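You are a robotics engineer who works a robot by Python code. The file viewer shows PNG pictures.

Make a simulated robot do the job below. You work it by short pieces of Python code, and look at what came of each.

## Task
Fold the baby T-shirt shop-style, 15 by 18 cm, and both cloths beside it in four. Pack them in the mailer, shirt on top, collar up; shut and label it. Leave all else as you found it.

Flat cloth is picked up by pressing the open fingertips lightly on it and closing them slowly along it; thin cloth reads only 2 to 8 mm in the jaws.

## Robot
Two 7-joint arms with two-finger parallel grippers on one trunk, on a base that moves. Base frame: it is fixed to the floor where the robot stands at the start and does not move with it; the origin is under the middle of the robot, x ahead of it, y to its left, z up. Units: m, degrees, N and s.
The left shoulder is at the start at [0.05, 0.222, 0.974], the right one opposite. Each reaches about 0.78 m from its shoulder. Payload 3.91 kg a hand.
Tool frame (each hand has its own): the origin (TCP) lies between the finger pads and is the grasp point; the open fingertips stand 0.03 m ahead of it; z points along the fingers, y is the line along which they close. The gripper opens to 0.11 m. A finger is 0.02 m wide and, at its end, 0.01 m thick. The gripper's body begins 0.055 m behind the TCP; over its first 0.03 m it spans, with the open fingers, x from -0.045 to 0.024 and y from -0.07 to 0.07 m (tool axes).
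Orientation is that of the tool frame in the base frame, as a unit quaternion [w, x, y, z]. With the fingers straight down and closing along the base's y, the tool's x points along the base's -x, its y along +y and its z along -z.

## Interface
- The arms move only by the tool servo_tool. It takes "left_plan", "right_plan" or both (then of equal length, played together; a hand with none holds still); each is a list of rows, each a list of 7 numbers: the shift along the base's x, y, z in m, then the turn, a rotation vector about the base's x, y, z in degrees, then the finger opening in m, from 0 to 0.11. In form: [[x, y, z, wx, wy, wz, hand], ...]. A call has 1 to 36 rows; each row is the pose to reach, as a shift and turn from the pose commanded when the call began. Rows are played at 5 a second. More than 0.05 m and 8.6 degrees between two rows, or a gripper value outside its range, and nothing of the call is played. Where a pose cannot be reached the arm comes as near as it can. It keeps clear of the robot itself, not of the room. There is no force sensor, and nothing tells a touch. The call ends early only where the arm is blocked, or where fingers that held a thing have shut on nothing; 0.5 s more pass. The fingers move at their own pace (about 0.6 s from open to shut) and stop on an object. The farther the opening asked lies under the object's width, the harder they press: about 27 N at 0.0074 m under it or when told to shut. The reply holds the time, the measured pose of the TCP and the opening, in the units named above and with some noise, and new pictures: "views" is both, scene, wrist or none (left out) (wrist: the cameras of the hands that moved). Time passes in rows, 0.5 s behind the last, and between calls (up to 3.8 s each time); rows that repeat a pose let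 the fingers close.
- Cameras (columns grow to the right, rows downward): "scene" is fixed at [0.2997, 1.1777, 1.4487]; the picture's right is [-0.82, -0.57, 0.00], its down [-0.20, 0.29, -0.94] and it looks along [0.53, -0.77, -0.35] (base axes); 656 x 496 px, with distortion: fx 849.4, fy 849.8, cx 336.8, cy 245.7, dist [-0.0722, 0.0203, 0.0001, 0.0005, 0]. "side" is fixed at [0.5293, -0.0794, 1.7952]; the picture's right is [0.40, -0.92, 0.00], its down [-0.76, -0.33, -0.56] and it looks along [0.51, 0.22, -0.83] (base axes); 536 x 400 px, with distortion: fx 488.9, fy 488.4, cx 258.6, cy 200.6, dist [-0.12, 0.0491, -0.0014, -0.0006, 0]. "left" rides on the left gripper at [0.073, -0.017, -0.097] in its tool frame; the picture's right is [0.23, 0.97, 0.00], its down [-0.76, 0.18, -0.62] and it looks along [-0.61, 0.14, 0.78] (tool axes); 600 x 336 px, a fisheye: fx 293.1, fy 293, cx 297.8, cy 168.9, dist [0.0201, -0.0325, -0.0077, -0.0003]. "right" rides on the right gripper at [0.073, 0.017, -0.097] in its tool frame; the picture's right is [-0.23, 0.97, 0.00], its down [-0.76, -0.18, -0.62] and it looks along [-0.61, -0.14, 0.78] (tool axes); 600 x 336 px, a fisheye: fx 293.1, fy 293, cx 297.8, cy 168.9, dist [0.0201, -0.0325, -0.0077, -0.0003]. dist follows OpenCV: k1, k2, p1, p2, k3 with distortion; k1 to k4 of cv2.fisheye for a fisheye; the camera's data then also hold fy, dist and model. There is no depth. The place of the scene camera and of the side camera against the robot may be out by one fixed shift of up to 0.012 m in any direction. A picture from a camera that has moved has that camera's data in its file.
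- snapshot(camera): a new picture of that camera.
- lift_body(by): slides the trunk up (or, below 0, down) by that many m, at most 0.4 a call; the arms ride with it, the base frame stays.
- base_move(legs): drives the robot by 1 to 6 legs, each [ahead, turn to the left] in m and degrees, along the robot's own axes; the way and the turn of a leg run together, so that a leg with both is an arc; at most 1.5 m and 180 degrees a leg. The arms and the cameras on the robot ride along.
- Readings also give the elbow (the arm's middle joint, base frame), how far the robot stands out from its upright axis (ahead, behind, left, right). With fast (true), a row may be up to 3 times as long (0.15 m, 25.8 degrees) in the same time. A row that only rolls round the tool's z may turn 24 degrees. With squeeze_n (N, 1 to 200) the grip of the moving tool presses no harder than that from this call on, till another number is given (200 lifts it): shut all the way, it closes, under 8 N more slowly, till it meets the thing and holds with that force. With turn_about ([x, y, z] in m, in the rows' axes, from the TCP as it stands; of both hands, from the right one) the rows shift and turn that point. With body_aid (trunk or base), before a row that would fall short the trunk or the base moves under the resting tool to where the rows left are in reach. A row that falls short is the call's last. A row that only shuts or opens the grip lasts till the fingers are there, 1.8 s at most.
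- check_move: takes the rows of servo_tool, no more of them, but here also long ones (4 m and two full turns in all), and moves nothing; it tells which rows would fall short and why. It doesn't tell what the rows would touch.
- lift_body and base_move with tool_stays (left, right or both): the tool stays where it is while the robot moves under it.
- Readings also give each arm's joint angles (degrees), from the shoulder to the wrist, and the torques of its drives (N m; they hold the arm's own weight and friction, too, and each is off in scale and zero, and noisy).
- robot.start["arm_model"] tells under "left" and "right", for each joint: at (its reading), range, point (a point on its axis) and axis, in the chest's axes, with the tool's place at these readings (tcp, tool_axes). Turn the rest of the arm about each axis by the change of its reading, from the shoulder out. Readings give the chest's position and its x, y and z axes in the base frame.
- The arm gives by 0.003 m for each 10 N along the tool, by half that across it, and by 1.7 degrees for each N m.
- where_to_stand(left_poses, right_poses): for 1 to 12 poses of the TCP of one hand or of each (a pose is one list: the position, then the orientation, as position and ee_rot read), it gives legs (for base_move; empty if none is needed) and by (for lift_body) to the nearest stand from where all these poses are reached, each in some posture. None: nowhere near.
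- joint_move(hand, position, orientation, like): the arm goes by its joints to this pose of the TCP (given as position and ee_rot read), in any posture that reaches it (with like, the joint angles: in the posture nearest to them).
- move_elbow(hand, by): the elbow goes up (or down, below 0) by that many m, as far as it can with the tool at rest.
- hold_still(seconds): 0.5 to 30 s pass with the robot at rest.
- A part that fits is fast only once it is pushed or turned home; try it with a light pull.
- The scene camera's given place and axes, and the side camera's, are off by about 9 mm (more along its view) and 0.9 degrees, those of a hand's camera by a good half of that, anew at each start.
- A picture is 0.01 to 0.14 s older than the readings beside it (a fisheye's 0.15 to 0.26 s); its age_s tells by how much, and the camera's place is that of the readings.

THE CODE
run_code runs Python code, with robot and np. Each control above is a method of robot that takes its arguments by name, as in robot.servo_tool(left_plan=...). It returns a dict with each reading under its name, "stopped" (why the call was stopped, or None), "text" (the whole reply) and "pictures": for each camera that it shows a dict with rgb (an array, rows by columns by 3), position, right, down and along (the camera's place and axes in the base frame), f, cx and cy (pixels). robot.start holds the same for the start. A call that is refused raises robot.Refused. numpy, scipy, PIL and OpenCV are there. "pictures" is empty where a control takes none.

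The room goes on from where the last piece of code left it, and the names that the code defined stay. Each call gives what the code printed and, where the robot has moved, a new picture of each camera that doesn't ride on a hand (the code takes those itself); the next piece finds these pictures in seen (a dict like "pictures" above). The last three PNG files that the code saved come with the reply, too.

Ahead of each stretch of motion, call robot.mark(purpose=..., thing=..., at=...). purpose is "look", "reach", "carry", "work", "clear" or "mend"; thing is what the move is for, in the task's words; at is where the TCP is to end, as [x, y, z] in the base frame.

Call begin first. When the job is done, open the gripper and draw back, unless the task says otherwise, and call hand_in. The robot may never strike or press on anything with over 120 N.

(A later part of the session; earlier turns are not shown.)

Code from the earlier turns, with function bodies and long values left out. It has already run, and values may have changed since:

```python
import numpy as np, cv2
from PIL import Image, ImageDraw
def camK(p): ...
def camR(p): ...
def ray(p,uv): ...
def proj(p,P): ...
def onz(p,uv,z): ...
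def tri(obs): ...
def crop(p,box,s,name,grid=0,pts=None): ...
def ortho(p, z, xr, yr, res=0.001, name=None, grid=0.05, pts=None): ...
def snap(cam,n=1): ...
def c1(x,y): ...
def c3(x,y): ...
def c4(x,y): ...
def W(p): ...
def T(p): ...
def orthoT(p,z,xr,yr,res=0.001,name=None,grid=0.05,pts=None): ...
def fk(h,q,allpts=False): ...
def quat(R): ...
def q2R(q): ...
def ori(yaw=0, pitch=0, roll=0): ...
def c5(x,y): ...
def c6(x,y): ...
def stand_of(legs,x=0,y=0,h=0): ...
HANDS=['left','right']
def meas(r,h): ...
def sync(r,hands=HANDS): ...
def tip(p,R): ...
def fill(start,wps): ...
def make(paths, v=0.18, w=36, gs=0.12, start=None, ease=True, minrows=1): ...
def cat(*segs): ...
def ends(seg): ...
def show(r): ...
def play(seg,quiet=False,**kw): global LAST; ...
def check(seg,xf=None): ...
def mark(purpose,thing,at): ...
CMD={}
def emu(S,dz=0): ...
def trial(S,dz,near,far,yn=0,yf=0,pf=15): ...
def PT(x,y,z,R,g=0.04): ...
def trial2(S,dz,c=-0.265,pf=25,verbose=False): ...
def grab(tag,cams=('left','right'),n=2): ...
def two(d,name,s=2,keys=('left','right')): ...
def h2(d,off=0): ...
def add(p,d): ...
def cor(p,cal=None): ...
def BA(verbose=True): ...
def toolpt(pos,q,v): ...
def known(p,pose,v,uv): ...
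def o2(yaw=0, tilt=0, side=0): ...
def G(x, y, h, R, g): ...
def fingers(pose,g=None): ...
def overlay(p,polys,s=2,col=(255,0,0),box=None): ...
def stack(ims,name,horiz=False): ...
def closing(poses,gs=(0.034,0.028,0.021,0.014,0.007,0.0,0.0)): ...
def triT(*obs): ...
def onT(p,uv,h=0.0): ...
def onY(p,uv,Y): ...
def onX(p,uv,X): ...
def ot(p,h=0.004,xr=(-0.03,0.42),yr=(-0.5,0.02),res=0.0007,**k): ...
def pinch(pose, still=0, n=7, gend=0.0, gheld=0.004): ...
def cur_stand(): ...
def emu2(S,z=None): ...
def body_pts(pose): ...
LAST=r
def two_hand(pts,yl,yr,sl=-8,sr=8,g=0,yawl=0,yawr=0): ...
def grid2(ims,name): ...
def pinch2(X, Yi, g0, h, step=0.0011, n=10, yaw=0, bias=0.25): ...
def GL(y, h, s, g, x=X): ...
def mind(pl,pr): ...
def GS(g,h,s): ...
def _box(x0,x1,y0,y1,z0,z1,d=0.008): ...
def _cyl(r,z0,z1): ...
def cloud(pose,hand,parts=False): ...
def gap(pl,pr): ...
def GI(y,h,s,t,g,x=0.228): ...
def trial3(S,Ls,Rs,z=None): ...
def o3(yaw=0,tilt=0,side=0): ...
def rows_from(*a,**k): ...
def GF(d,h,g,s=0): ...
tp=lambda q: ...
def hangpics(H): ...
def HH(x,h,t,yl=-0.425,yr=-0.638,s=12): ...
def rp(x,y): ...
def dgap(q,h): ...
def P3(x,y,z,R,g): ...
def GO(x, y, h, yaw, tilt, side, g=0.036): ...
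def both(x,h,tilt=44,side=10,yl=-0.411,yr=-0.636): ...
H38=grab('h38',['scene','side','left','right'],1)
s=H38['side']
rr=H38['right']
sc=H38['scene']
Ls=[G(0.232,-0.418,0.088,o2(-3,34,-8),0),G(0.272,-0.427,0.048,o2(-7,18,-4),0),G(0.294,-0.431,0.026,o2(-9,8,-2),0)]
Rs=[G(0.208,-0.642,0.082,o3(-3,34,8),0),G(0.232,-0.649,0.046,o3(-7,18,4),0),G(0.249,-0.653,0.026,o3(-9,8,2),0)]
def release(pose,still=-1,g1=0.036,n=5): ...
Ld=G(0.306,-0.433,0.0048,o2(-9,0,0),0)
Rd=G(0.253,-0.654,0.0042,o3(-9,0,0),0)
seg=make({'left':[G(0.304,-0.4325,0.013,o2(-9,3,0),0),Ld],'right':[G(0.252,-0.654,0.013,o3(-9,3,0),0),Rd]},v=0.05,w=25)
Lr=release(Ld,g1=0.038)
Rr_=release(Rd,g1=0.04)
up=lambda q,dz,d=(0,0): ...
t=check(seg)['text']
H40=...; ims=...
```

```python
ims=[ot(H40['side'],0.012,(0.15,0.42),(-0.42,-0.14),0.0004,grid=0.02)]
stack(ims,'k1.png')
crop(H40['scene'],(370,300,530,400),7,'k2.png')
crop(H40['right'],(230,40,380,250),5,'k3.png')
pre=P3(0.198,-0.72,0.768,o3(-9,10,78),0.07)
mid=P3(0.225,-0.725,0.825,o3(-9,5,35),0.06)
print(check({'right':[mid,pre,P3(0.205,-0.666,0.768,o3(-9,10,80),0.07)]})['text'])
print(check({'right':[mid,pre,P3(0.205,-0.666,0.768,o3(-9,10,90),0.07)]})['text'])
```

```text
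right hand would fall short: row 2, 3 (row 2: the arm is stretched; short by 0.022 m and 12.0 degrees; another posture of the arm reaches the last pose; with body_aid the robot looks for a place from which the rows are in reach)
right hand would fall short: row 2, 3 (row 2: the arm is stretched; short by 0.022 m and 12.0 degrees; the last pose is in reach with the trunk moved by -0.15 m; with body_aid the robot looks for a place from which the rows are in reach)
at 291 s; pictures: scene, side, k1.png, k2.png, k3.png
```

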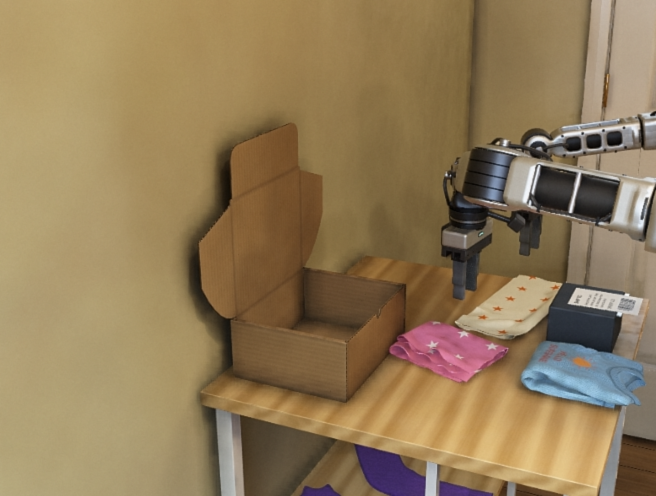

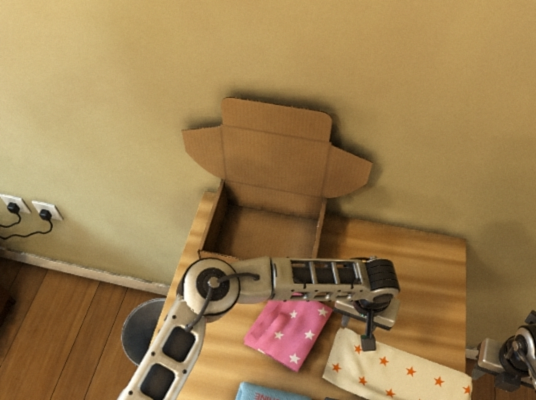

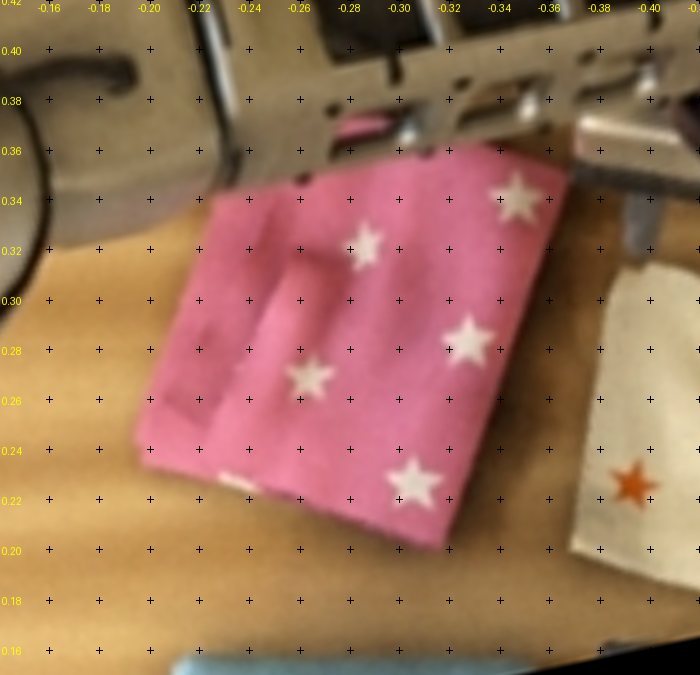

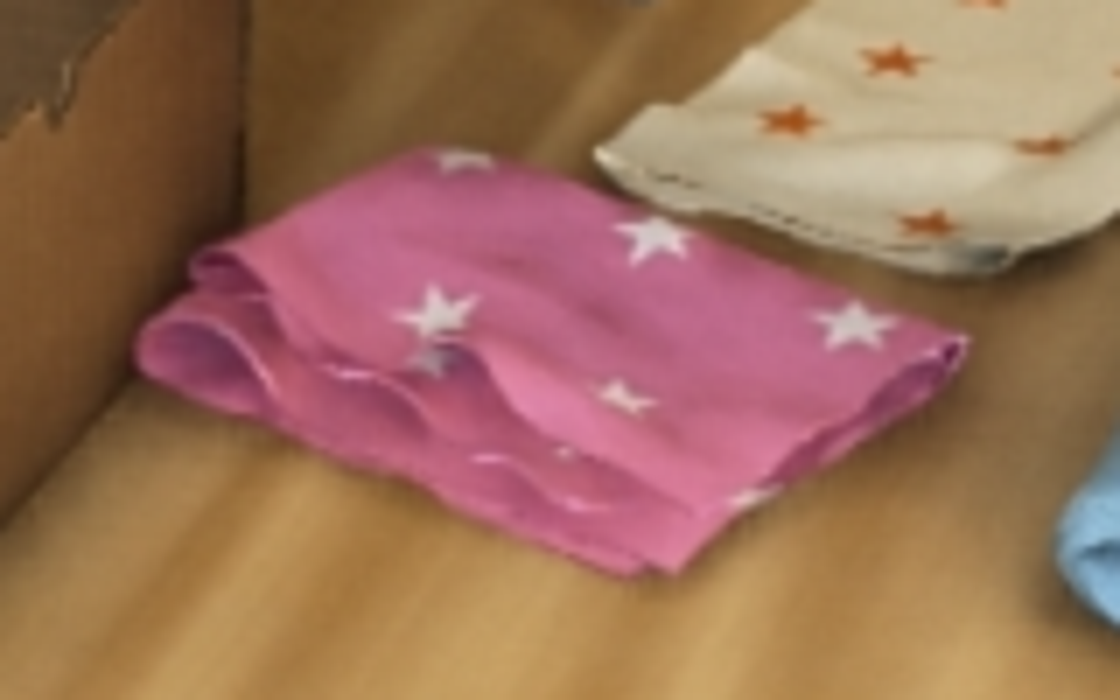

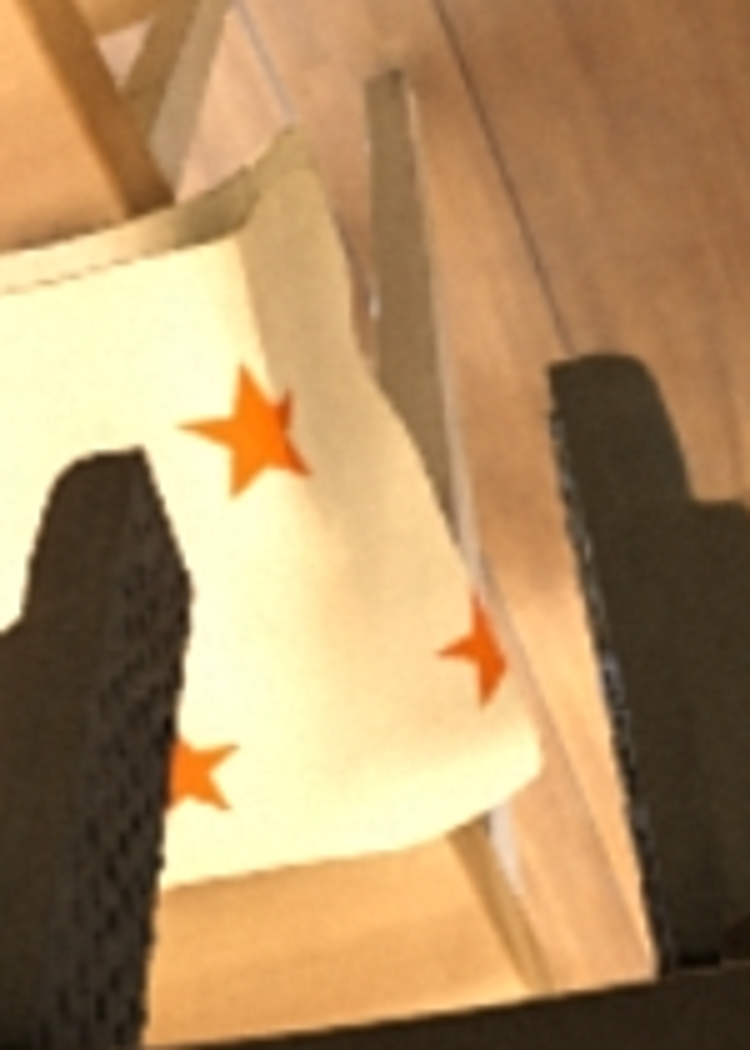

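```python
def Rlist(t):
    return [P3(0.225,-0.725,0.825,o3(-9,5,35),0.06),P3(0.19,-0.72,0.768,o3(-9,t,78),0.07),P3(0.205,-0.666,0.768,o3(-9,t,80),0.07),
        P3(0.19,-0.78,0.90,o3(-9,t,40),0.0),P3(0.21,-0.66,0.91,o3(-9,t,0),0.0),P3(0.225,-0.56,0.79,o3(-9,t,-35),0.0),
        P3(0.2,-0.70,0.84,o3(-9,t,35),0.06),P3(0.205,-0.666,0.768,o3(-9,t,70),0.07),P3(0.25,-0.6,1.0,o3(-5,t,35),0),
        P3(0.49,-0.30,1.04,o3(0,t,30),0),P3(0.49,-0.13,0.98,o3(0,t,30),0),P3(0.49,-0.13,0.92,o3(0,t,30),0),P3(0.49,-0.235,0.83,o3(0,t,30),0)]
def Llist(t):
    return [G(0.29,-0.28,0.04,o2(73,0,0),0.06),G(0.29,-0.28,0.006,o2(73,0,0),0.06),G(0.26,-0.17,0.006,o2(40,0,0),0.06),G(0.26,-0.05,0.006,o2(0,0,0),0.06),
        P3(0.26,0.04,0.83,o2(0,t,-40),0.07),P3(0.25,0.05,0.768,o2(0,t,-75),0.07),P3(0.26,0.003,0.768,o2(0,t,-75),0.07),P3(0.3,-0.05,1.0,o2(0,t,-35),0),
        P3(0.49,-0.2,1.04,o2(0,t,-30),0),P3(0.49,-0.25,0.92,o2(0,t,-30),0),P3(0.49,-0.135,0.82,o2(0,t,-30),0),P3(0.45,-0.135,1.0,o2(0,t,-30),0.03)]
for S in [(-0.16,-0.325,0),(-0.16,-0.325,8),(-0.16,-0.325,15)]:
    for t in (15,25):
        print(S,t,'R:',trial3(S,[],Rlist(t))[:170]); print('     L:',trial3(S,Llist(t),[])[:170])
```

```text
(-0.16, -0.325, 0) 15 R: right hand would fall short: row 11, 12, 13 (row 11: the arm is stretched; short by 0.111 m and 0.0 degrees; the last pose is in reach with the trunk moved by -0.05 m; wi
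     L: every row is in reach
(-0.16, -0.325, 0) 25 R: right hand would fall short: row 11, 12, 13 (row 11: joint 2 at its end (1 is at the shoulder); short by 0.027 m and 0.0 degrees; the last pose is in reach with the trunk
     L: every row is in reach
(-0.16, -0.325, 8) 15 R: right hand would fall short: row 11, 12 (row 11: the arm is stretched; short by 0.023 m and 0.0 degrees; another posture of the arm reaches the last pose; with body_aid t
     L: every row is in reach
(-0.16, -0.325, 8) 25 R: right hand would fall short: row 6, 10, 11, 12, 13 (row 6: joint 4 at its end (1 is at the shoulder); short by 0.148 m and 30.0 degrees; another posture of the arm reache
     L: every row is in reach
(-0.16, -0.325, 15) 15 R: every row is in reach
     L: left hand would fall short: row 9, 10, 11, 12 (row 9: the arm is stretched; short by 0.033 m and 1.0 degrees; another posture of the arm reaches the last pose; with body_
(-0.16, -0.325, 15) 25 R: right hand would fall short: row 5, 6, 7 (row 5: joint 4 at its end (1 is at the shoulder); short by 0.011 m and 3.0 degrees; another posture of the arm reaches the last 
     L: every row is in reach
at 291 s; pictures: scene, side
```

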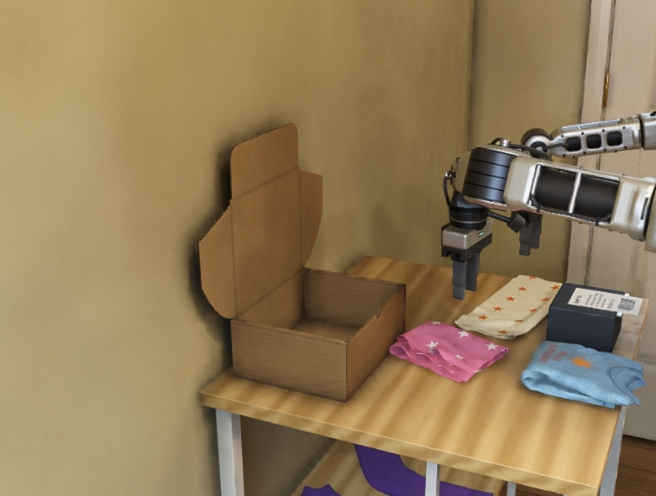

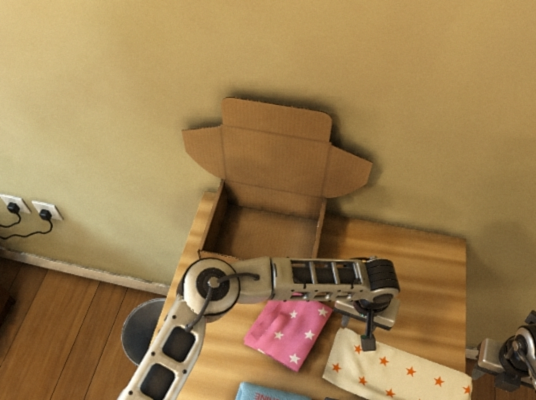

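```python
hp=0.0052
app=[G(0.300,-0.345,0.055,o2(35,0,0),0.05),G(0.292,-0.2915,0.035,o2(72.5,0,0),0.06),G(0.292,-0.2915,0.016,o2(72.5,0,0),0.06)]
seg1=make({'left':app},v=0.12,w=40)
seg1['left']+=[G(0.292,-0.2915,0.009,o2(72.5,0,0),0.06),G(0.292,-0.2915,hp,o2(72.5,0,0),0.06)]
tow=[G(x,y,hp,o2(a,0,0),0.06) for x,y,a in [(0.280,-0.262,70),(0.270,-0.21,55),(0.265,-0.15,28),(0.262,-0.10,6),(0.26,-0.07,0)]]
seg2=make({'left':tow},v=0.075,w=26,start={'left':seg1['left'][-1]})
t1=check(seg1)['text']; t2=check({'left':app+tow})['text']
print(len(seg1['left']),len(seg2['left']),t1,t2,[gap(q,CMD['right']) for q in app])
if t1.startswith('every') and t2.startswith('every'):
    mark('reach','pink cloth',seg1['left'][-1][0]); r=play(seg1)
    mark('carry','pink cloth',tow[-1][0]); r=play(seg2)
    H41=grab('h41',['scene','side','left'],1)
    crop(H41['scene'],(340,290,540,450),5,'k1.png'); two(H41,'k2.png',2,keys=('left',))
    stack([ot(H41[c],0.008,(0.14,0.40),(-0.24,0.08),0.0005,grid=0.02) for c in ('side','left','scene')],'k3.png')
```

```text
14 19 every row is in reach every row is in reach [(0.1977, 'cam', 'rail'), (0.2399, 'cam', 'rail'), (0.2399, 'cam', 'rail')]
left tcp [ 0.292  -0.292   0.8151] tip [ 0.2919 -0.2921  0.7851] err mm [ 0.  -0.5  0.9] 0.3deg grip 0.0581 q [96.0, 32.0, -119.5, 90.1, 95.9, -63.7, 145.8] tau [8.59, -1.31, 2.46, -0.99, 0.08, 0.06, -0.04]
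right tcp [ 0.2501 -0.6836  0.8634] tip [ 0.25   -0.6835  0.8334] err mm [-0.1  0.2  0.2] 0.2deg grip 0.0401 q [88.5, 32.8, -99.6, 67.3, -87.1, 80.1, 25.4] tau [8.88, 0.86, 3.16, 0.26, -0.27, 0.1, -0.06]
t 293.9 stopped None chest [-0.2091 -0.2994  1.1127]
left tcp [ 0.2593 -0.0707  0.8149] tip [ 0.2593 -0.0707  0.7849] err mm [-0.7 -0.7  0.7] 0.1deg grip 0.0583 q [98.9, 73.8, -122.1, 109.5, 84.3, -66.9, 54.2] tau [4.77, -1.12, 1.83, -0.28, 0.08, -0.27, -0.13]
right tcp [ 0.25   -0.6837  0.8632] tip [ 0.2499 -0.6837  0.8332] err mm [-0.2  0.  -0. ] 0.2deg grip 0.0401 q [89.2, 32.6, -101.2, 67.2, -86.0, 79.2, 25.3] tau [8.99, 1.16, 3.22, 0.59, -0.25, 0.07, -0.03]
t 298.3 stopped None chest [-0.2093 -0.2996  1.1144]
at 298 s; pictures: scene, side, k1.png, k2.png, k3.png
```

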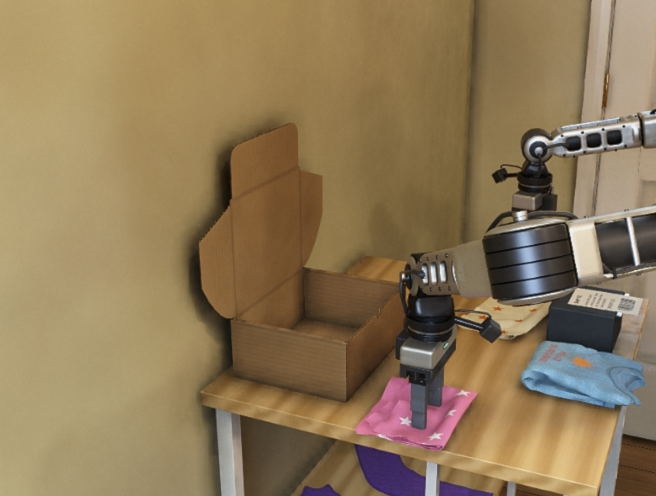

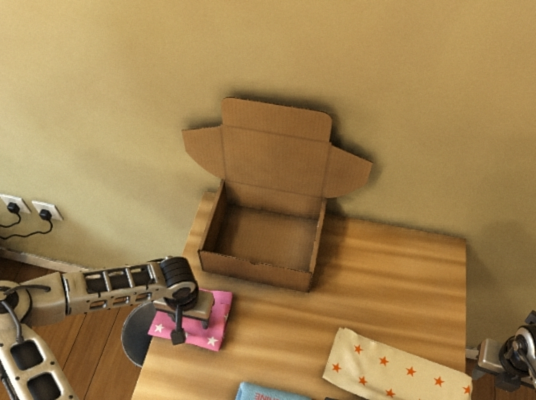

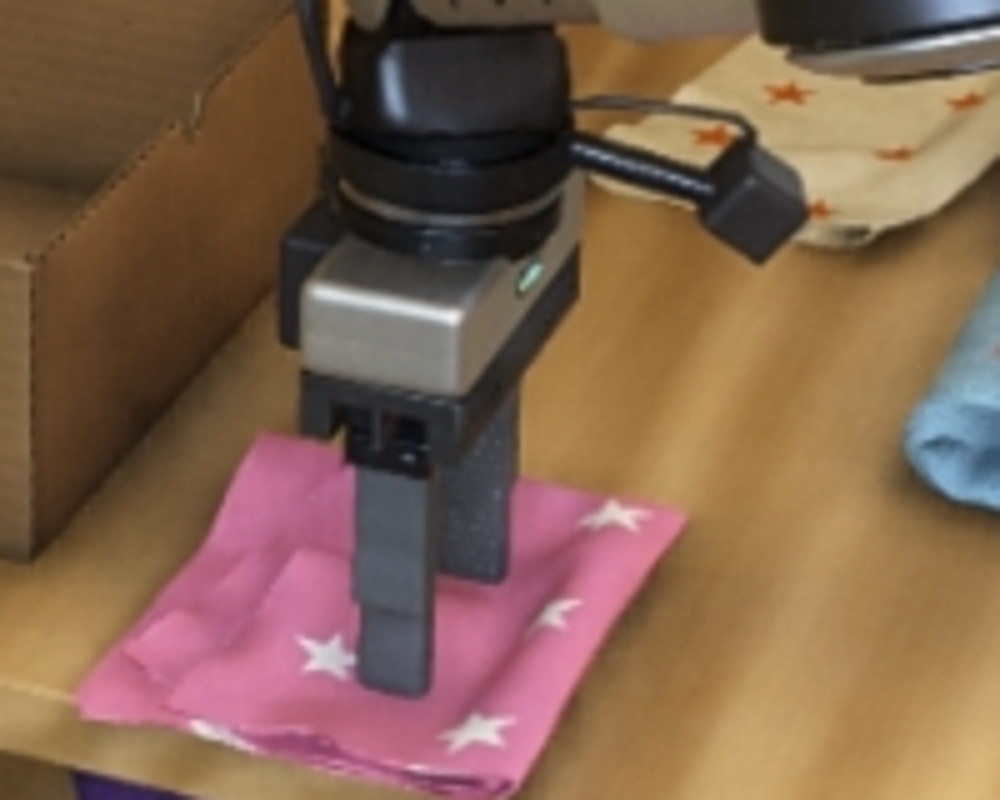

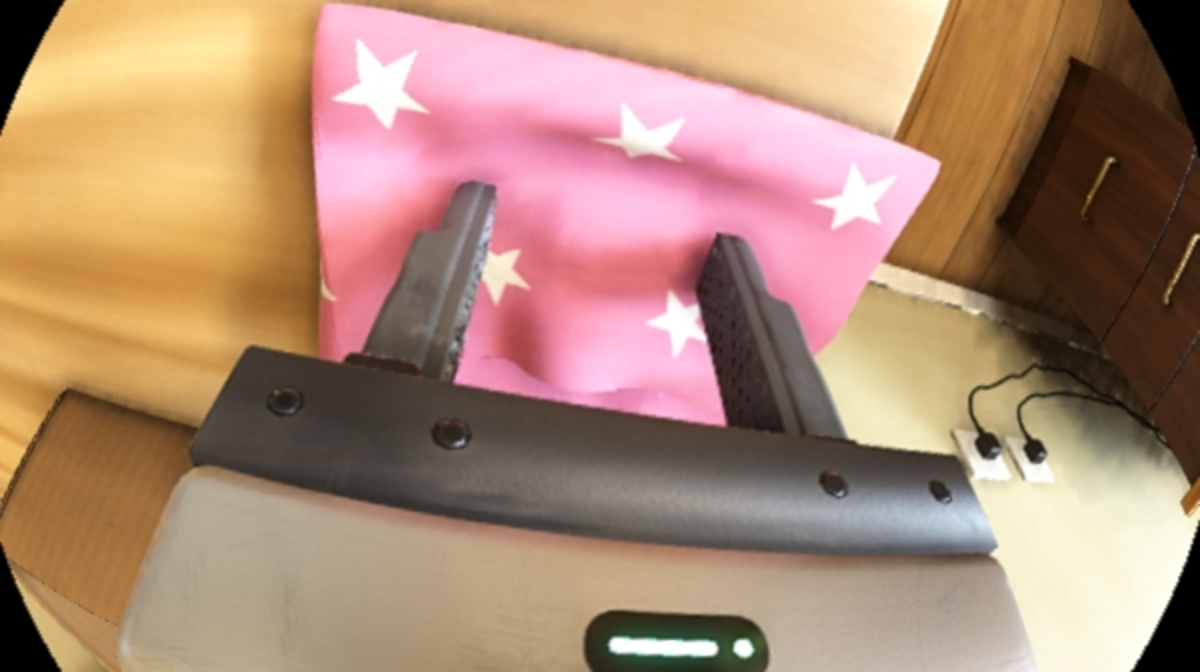

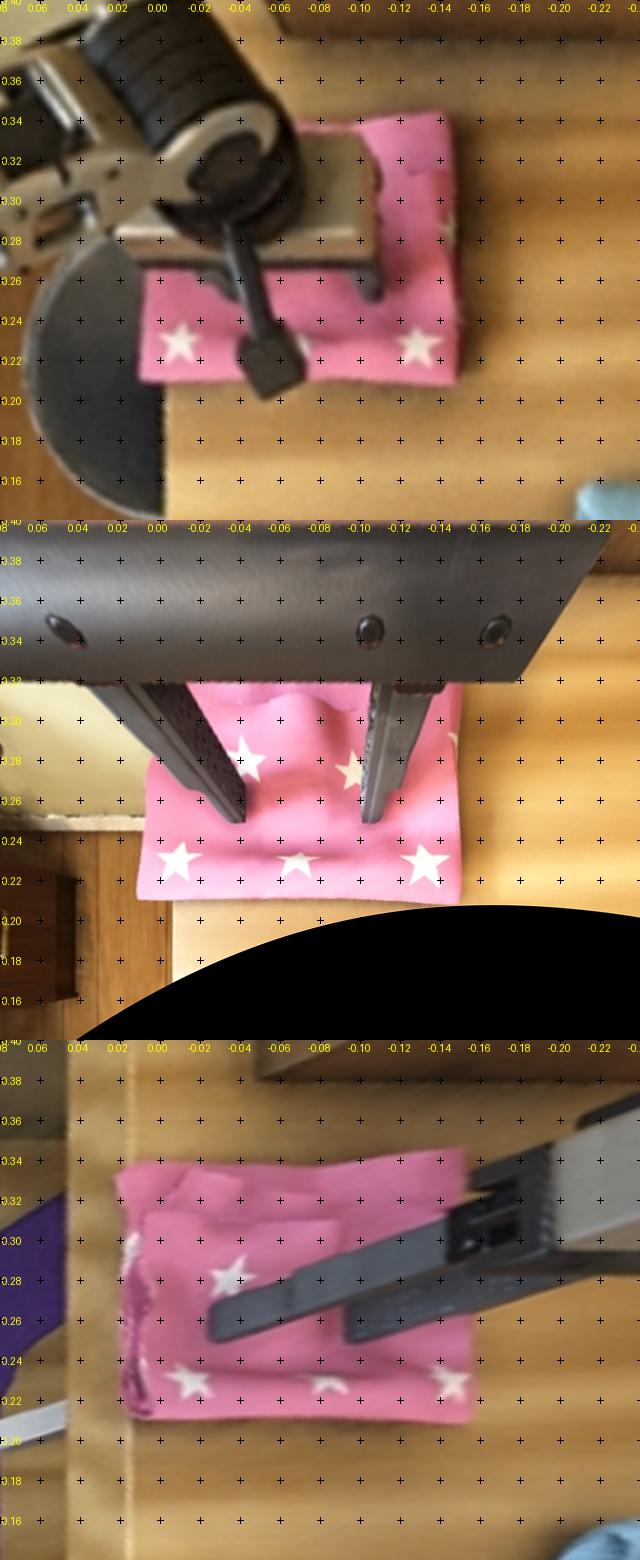

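```python
def Rlist(t,t2):
    return [P3(0.225,-0.725,0.825,o3(-9,5,35),0.06),P3(0.19,-0.72,0.768,o3(-9,t,78),0.07),P3(0.205,-0.666,0.768,o3(-9,t,80),0.07),
        P3(0.19,-0.78,0.90,o3(-9,t,40),0.0),P3(0.21,-0.66,0.91,o3(-9,t,0),0.0),P3(0.225,-0.56,0.79,o3(-9,t,-35),0.0),
        P3(0.2,-0.70,0.84,o3(-9,t2,35),0.06),P3(0.205,-0.666,0.768,o3(-9,t2,70),0.07),P3(0.25,-0.6,1.0,o3(-5,t2,35),0),
        P3(0.49,-0.30,1.04,o3(0,t2,30),0),P3(0.49,-0.13,0.98,o3(0,t2,30),0),P3(0.49,-0.13,0.92,o3(0,t2,30),0),P3(0.49,-0.235,0.83,o3(0,t2,30),0)]
def Llist(t):
    return [P3(0.26,0.04,0.83,o2(0,t,-40),0.07),P3(0.25,0.05,0.768,o2(0,t,-75),0.07),P3(0.27,0.003,0.768,o2(0,t,-75),0.07),P3(0.3,-0.05,1.0,o2(0,t,-35),0),
        P3(0.49,-0.2,1.04,o2(0,t,-30),0),P3(0.49,-0.25,0.92,o2(0,t,-30),0),P3(0.49,-0.135,0.82,o2(0,t,-30),0),P3(0.45,-0.135,1.0,o2(0,t,-30),0.03)]
for S in [(-0.174,-0.301,11),(-0.163,-0.318,11),(-0.163,-0.318,14)]:
    print(S,'R:',trial3(S,[],Rlist(6,20))[:200]); print('     L:',trial3(S,Llist(22),[])[:170])
print(LAST.get('stands out') , [k for k in LAST.keys()])
```

```text
(-0.174, -0.301, 11) R: every row is in reach
     L: every row is in reach
(-0.163, -0.318, 11) R: every row is in reach
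     L: every row is in reach
(-0.163, -0.318, 14) R: every row is in reach
     L: left hand would fall short: row 7 (row 7: the arm is stretched; short by 0.01 m and 0.0 degrees; another posture of the arm reaches the last pose; with body_aid the robot
[0.66, 0.29, 0.57, 0.43] ['stopped', 'text', 't', 'left_position', 'left_ee_rot', 'left_grip_width', 'left_joint angles', 'left_joint torques', 'left_elbow', 'right_position', 'right_ee_rot', 'right_grip_width', 'right_joint angles', 'right_joint torques', 'right_elbow', "left joints allow a turn about the tool's z of", 'trunk travel left (down, up)', 'robot x, y, heading', 'stands out', 'chest position', 'chest axes', 'pictures']
at 298 s; pictures: scene, side
```

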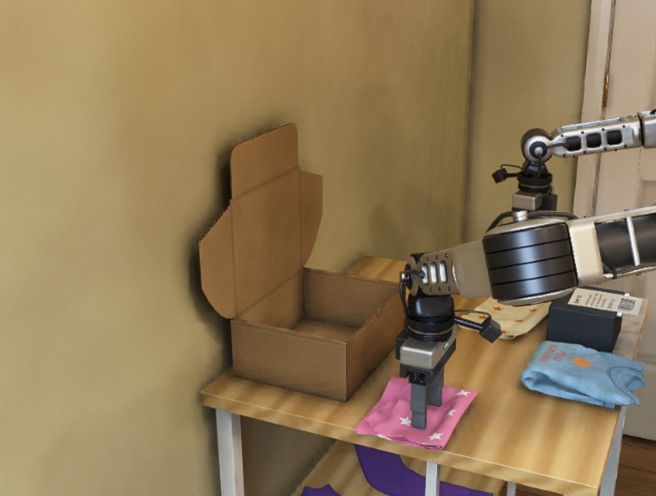

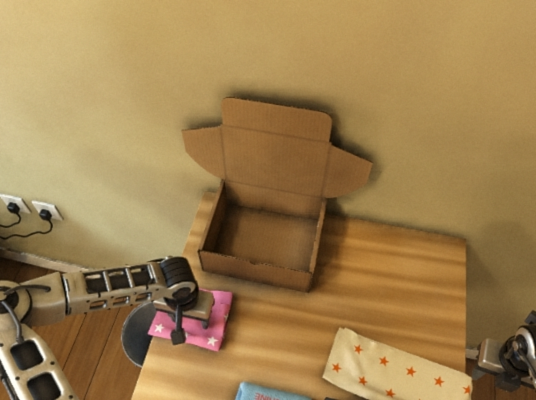

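```python
e=G(0.26,-0.054,hp,o2(0,0,0),0.06)
segA={'left':[G(0.26,-0.062,hp,o2(0,0,0),0.06),e,G(0.26,-0.054,0.012,o2(0,0,0),0.06)]}
Lm=[G(0.26,-0.045,0.035,o2(0,3,-6),0.06),P3(0.262,0.01,0.84,o2(0,12,-28),0.06),P3(0.26,0.045,0.82,o2(0,18,-48),0.06)]
Rm=[P3(0.24,-0.70,0.835,o3(-9,2,10),0.045),P3(0.222,-0.718,0.83,o3(-9,4,28),0.055),P3(0.208,-0.725,0.815,o3(-9,6,46),0.065)]
segB=make({'left':Lm,'right':Rm},v=0.12,w=38,start={'left':segA['left'][-1],'right':CMD['right']})
t=check({'left':[e]+Lm,'right':[CMD['right']]+Rm})['text']; print(t,len(segB['left']))
if t.startswith('every'):
    mark('carry','pink cloth',e[0]); r=play(segA,quiet=True)
    mark('reach','cream cloth',Rm[-1][0]); r=play(segB)
    r=robot.base_move(legs=[[0.032,29]],tool_stays='both'); print(r['stopped'],r['text'][:300]); LAST=r; sync(r); print(cur_stand())
    for h in HANDS: print(h,tp(CMD[h]))
    H42=grab('h42',['scene','side','left','right'],1); two(H42,'k2.png',2)
    crop(H42['scene'],(340,330,540,470),5,'k1.png')
```

```text
every row is in reach 9
left tcp [0.2508 0.0656 0.8389] tip [0.26   0.0444 0.8198] err mm [ 0.1 -0.6 -0.2] 0.1deg grip 0.0583 q [115.9, 110.8, -134.3, 89.6, 135.7, -58.2, -15.5] tau [-0.02, -4.79, 3.44, 0.72, 0.75, -0.04, -0.05]
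right tcp [ 0.2014 -0.7457  0.8356] tip [ 0.2079 -0.7249  0.8149] err mm [-0.2  0.  -0.1] 0.3deg grip 0.0661 q [68.8, 48.1, -80.7, 51.6, -49.3, 78.6, -14.6] tau [7.75, 3.3, 2.68, 1.8, 0.42, 0.11, -0.06]
t 301.5 stopped None chest [-0.2091 -0.2994  1.1125]
None t: 306.4
left_position: [0.7838, 0.3369, 0.8388]
left_ee_rot: [0.175, -0.141, 0.894, -0.388]
left_grip_width: 0.0583
left_joint angles: [95.3, 58.4, -129.2, 78.2, 164.9, -49.4, -28.2]
left_joint torques: [7.94, -1.12, 2.86, -0.69, 0.72, -0.09, -0.06]
left_elbow: [0.463, 0.417, 1.114]
right_position:
(np.float64(-0.17711988585245667), np.float64(-0.30151153549344134), np.float64(10.66191028303795), np.float64(1.1109))
left [0.2629 0.0421 0.8197]
right [ 0.2061 -0.7275  0.8147]
at 306 s; pictures: scene, side, k2.png, k1.png
```

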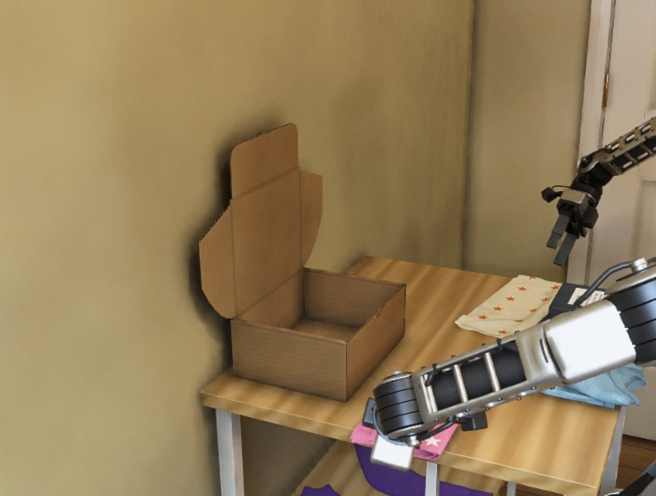

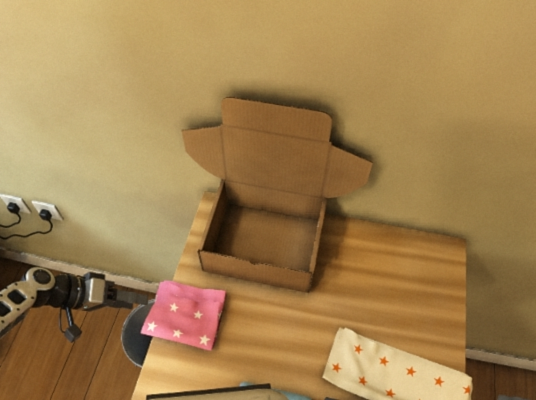

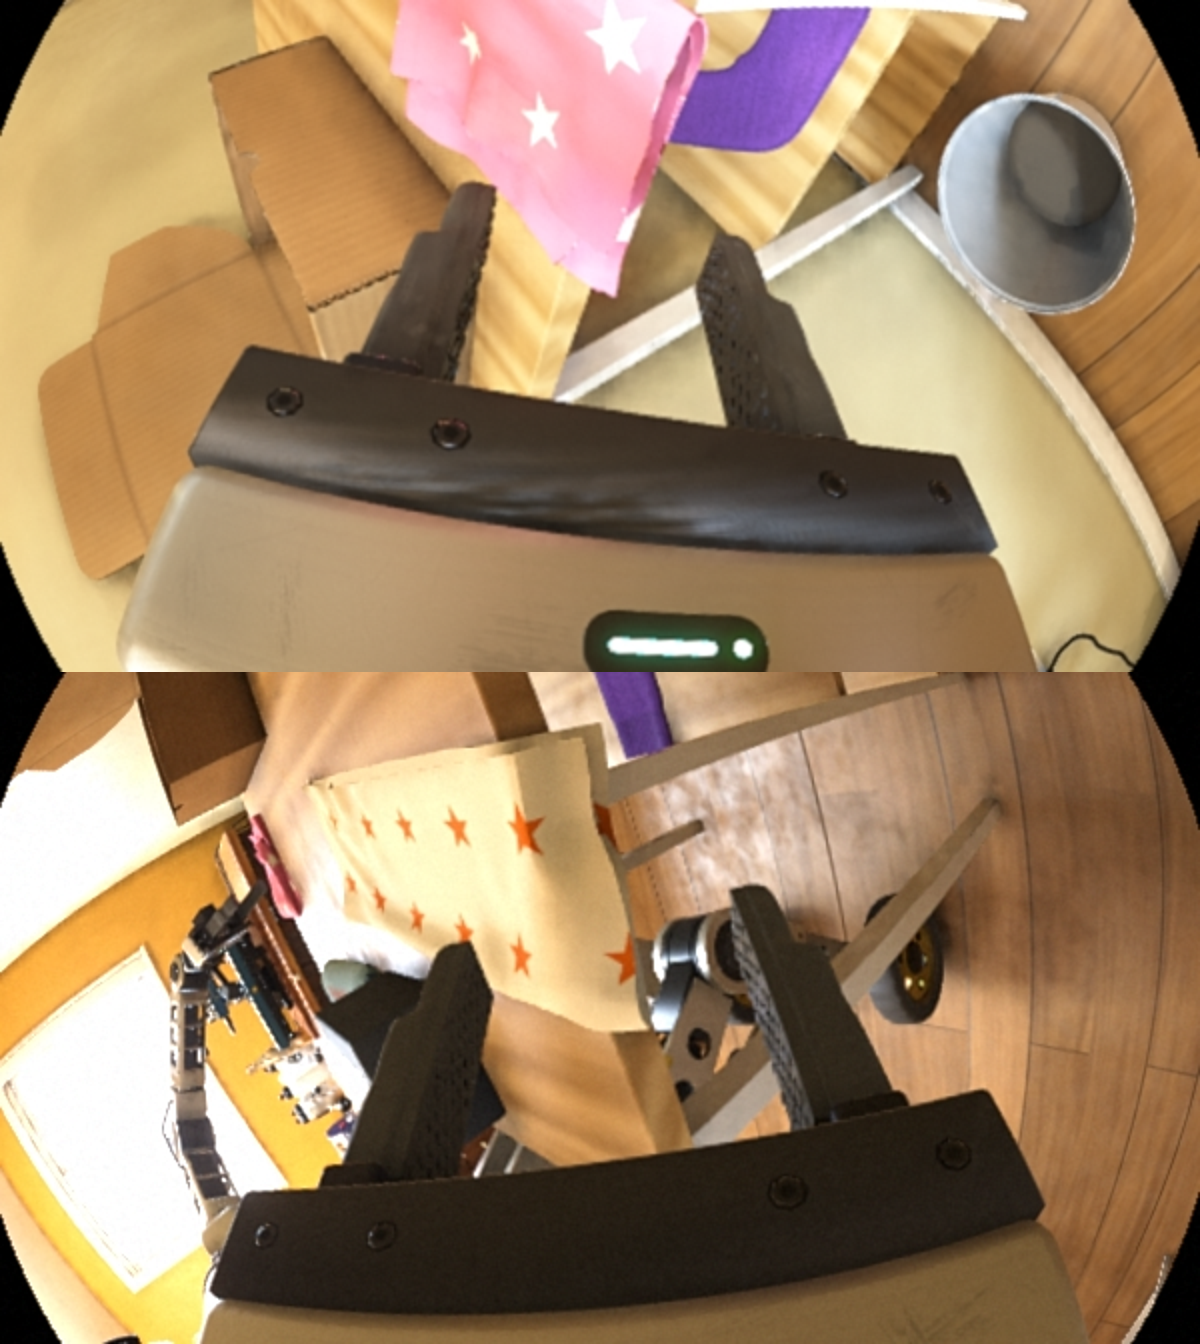

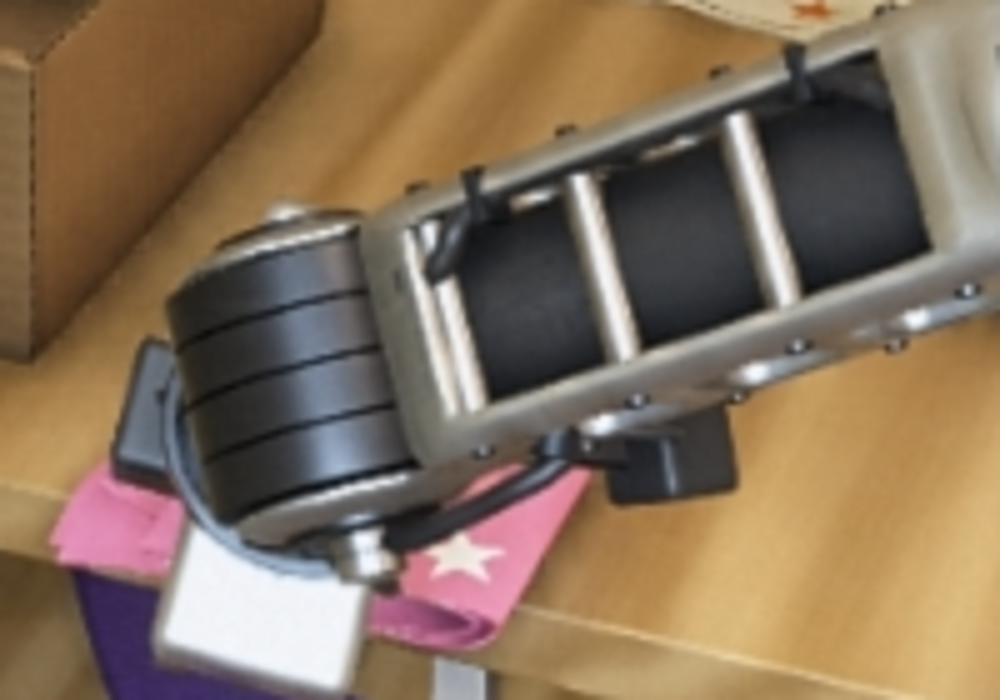

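```python
a,b=H40['right'],H42['right']
print('low far',triT((a,(289.6,65)),(b,(300,26))))
print('top far',triT((a,(287,74)),(b,(291.5,33))))
print('spine',triT((a,(338.2,194)),(b,(324,178))))
print('star edge',triT((a,(327,170.4)),(b,(314,145.5))))
print('star',triT((a,(281,127.5)),(b,(263,80))))
crop(b,(220,0,380,250),5,'k1.png')
crop(H42['left'],(240,0,400,200),5,'k2.png')
crop(H42['side'],(120,265,240,365),8,'k3.png')
for hh in HANDS:
    p=H42[hh]; print(hh,T(p['position']))
```

```text
low far (array([ 0.2616, -0.6787,  0.7475]), array([0.2, 0.2]))
top far (array([ 0.2584, -0.6755,  0.7548]), array([0.1, 0.1]))
spine (array([ 0.1448, -0.6771,  0.7725]), array([0., 0.]))
star edge (array([ 0.1732, -0.676 ,  0.7706]), array([0., 0.]))
star (array([ 0.2329, -0.661 ,  0.7831]), array([0.2, 0.2]))
left [0.1541 0.1036 0.8987]
right [ 0.2475 -0.8439  0.8952]
at 306 s; pictures: k1.png, k2.png, k3.png
```

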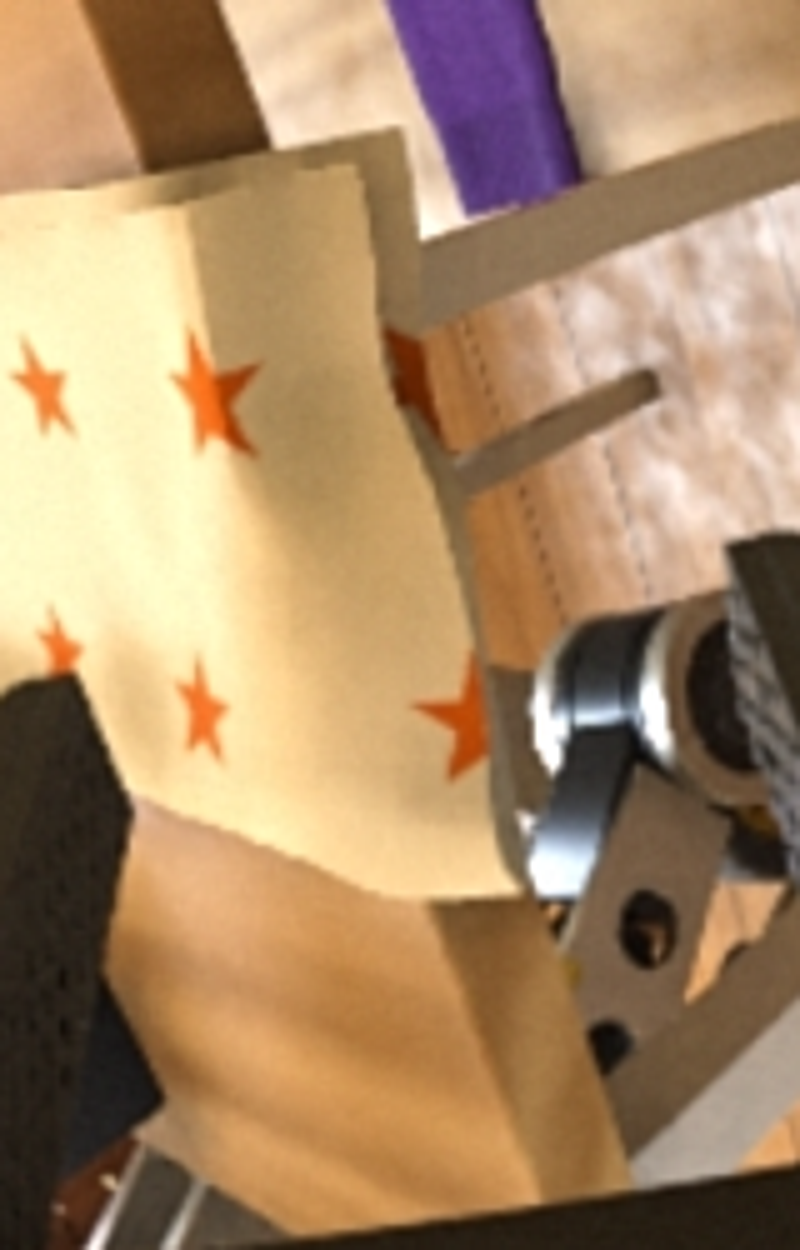

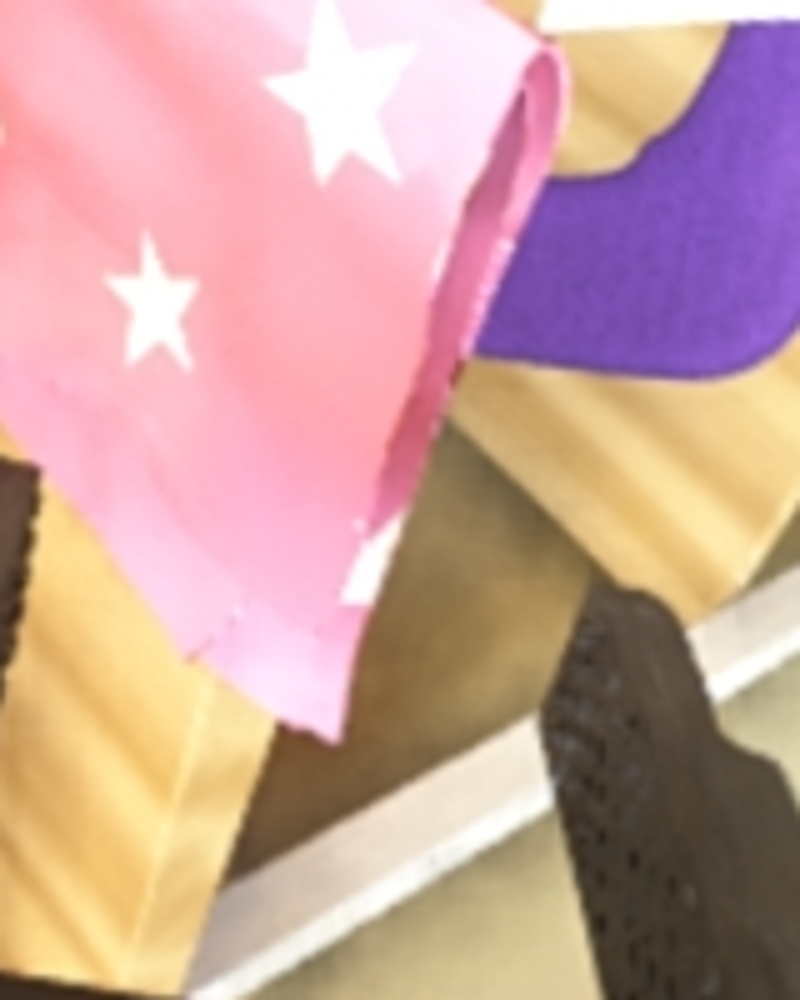

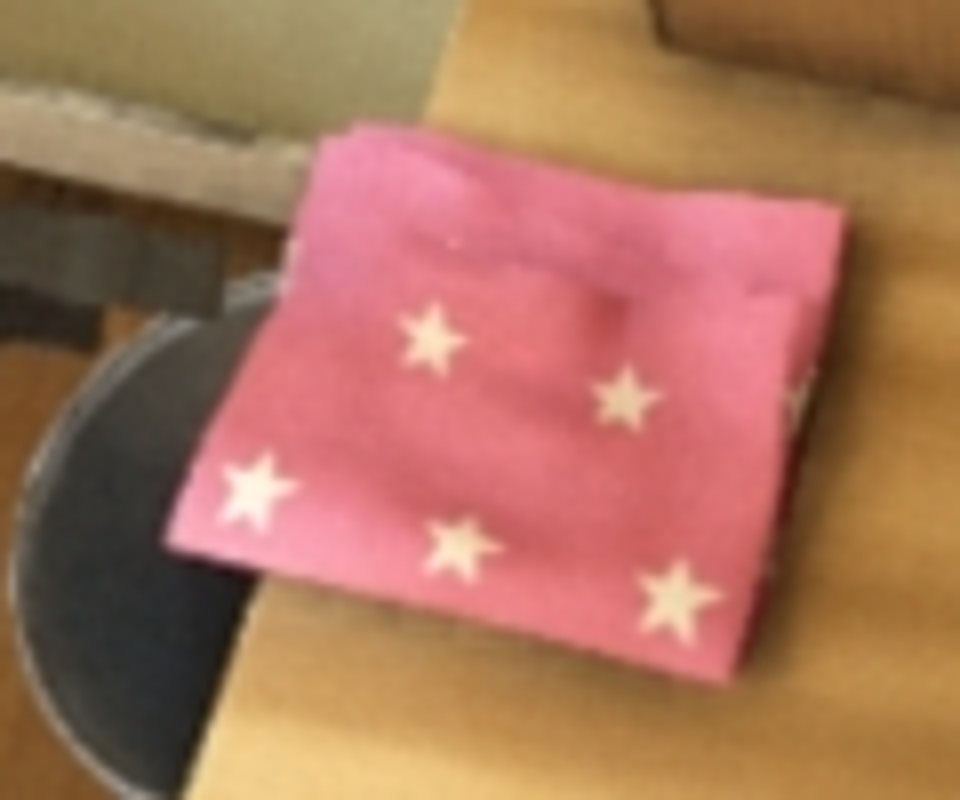

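```python
l,s=H42['left'],H42['side']; b=H42['right']
print('pink loop',triT((l,(349,9)),(s,(141,333.1))))
print('pink far',triT((l,(308,148.4)),(s,(160.25,281.9))))
print('pink star',triT((l,(314.4,114)),(s,(156.5,296.2))))
print('left edge',onT(l,(240+205/5,690/5),0.0015),onT(l,(240+125/5,980/5),0.0015))
print('right edge',onT(b,(220+143/5,168/5),0.0015),onT(b,(220+88/5,5/5),0.0015),onT(b,(220+432/5,905/5),0.0015))
print('thick',onY(b,(220+268/5,148/5),-0.660) if 'onY' in globals() else '')
def jaw(x,y,z,R,g):
    # pose given by the tip of the lower finger's inner face
    u=R[:,1]*np.sign(R[2,1]); c=np.array([x,y,z])+u*g/2
    return P3(c[0],c[1],c[2],R,g)
RR=o3(-10,5,88); RL=o2(0,21,-85)
print(RR.round(2),RL.round(2))
Rp=[jaw(0.198,-0.715,0.755,o3(-10,5,70),0.06),jaw(0.201,-0.69,0.743,RR,0.06),jaw(0.2055,-0.666,0.745,RR,0.058)]
Lp=[jaw(0.258,0.052,0.762,o2(0,20,-68),0.06),jaw(0.262,0.033,0.748,RL,0.06),jaw(0.272,0.006,0.748,RL,0.06)]
print(check({'left':Lp,'right':Rp})['text'])
```

```text
pink loop (array([0.209 , 0.0237, 0.7881]), array([1.4, 1.4]))
pink far (array([0.3367, 0.0259, 0.7762]), array([0.4, 0.4]))
pink star (array([0.2995, 0.0213, 0.7786]), array([0.5, 0.5]))
left edge [ 0.3519 -0.0016  0.7805] [ 0.4647 -0.0011  0.7805]
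right edge [ 0.2687 -0.6616  0.7805] [ 0.2942 -0.6635  0.7805] [ 0.1442 -0.6634  0.7805]
thick [ 0.2658 -0.66    0.7574]
[[ 0.97 -0.01  0.26]
 [-0.26 -0.03  0.97]
 [ 0.   -1.   -0.03]] [[-0.93  0.    0.36]
 [-0.36  0.09 -0.93]
 [-0.03 -1.   -0.08]]
every row is in reach
at 306 s; pictures: scene, side
```

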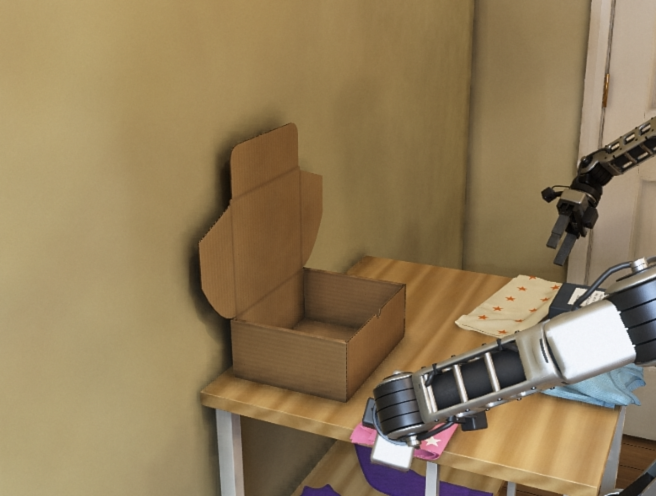

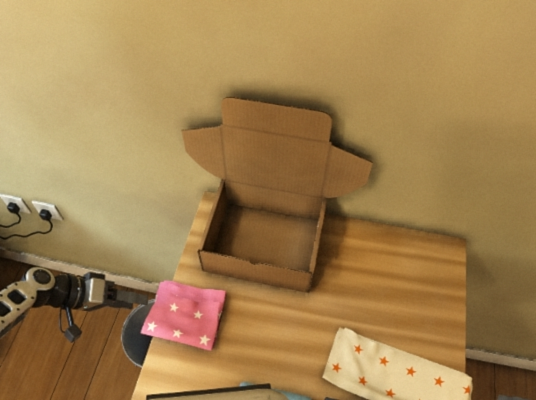

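```python
RL=o2(0,21,-74)
Rp=[jaw(0.198,-0.712,0.757,o3(-10,5,70),0.06),jaw(0.201,-0.688,0.744,RR,0.06),jaw(0.2055,-0.6675,0.745,RR,0.058)]
Lp=[jaw(0.258,0.05,0.772,o2(0,20,-64),0.058),jaw(0.262,0.03,0.757,RL,0.055),jaw(0.268,0.0065,0.755,RL,0.055)]
seg=make({'left':Lp,'right':Rp},v=0.08,w=36)
Rq=[jaw(0.2055,y,z,RR,g) for y,z,g in [(-0.6675,0.755,0.048),(-0.6685,0.764,0.039),(-0.671,0.772,0.031),(-0.672,0.779,0.024),(-0.668,0.7815,0.020)]]
Lq=[jaw(0.268,0.0065,z,RL,g) for z,g in [(0.761,0.049),(0.767,0.043),(0.772,0.037),(0.776,0.032),(0.779,0.027)]]
seg['left']+=Lq; seg['right']+=Rq
t=check(seg)['text']; print(t,len(seg['left']))
def tabgap(q,h):
    c=cloud(q,h); d=np.maximum(np.maximum(np.array([0.005,-0.6625,0.756])-c,c-np.array([0.603,-0.001,0.7805])),0); return round(float(np.linalg.norm(d,axis=1).min()),4)
print([tabgap(q,'left') for q in seg['left']]); print([tabgap(q,'right') for q in seg['right']])
if t.startswith('every'):
    mark('reach','cream cloth',Rq[-1][0]); r=play(seg)
    H43=grab('h43',['side','left','right'],1); two(H43,'k2.png',2)
```

```text
every row is in reach 14
[0.0602, 0.0558, 0.052, 0.0483, 0.0426, 0.0352, 0.0263, 0.0129, 0.0045, 0.0041, 0.0041, 0.0041, 0.0041, 0.0041]
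[0.065, 0.0566, 0.0492, 0.043, 0.0375, 0.0329, 0.0248, 0.015, 0.0113, 0.0026, 0.0034, 0.0059, 0.0069, 0.0031]
left tcp [0.2569 0.0296 0.7994] tip [0.2676 0.0027 0.7915] err mm [-0.4 -0.1 -0.3] 0.3deg grip 0.0272 q [41.2, 51.1, -60.7, 62.6, 151.4, -66.9, -24.5] tau [7.04, 4.22, 2.42, 1.56, 1.07, -0.2, -0.09]
right tcp [ 0.1973 -0.6966  0.7922] tip [ 0.2051 -0.6676  0.7913] err mm [-0.5  0.  -0.3] 0.3deg grip 0.0202 q [35.2, 76.0, -101.2, 55.1, 25.4, 97.1, -58.7] tau [1.86, 8.85, 1.15, -0.48, 0.31, 0.85, 0.0]
t 309.6 stopped None chest [-0.1771 -0.3015  1.111 ]
at 310 s; pictures: scene, side, k2.png
```

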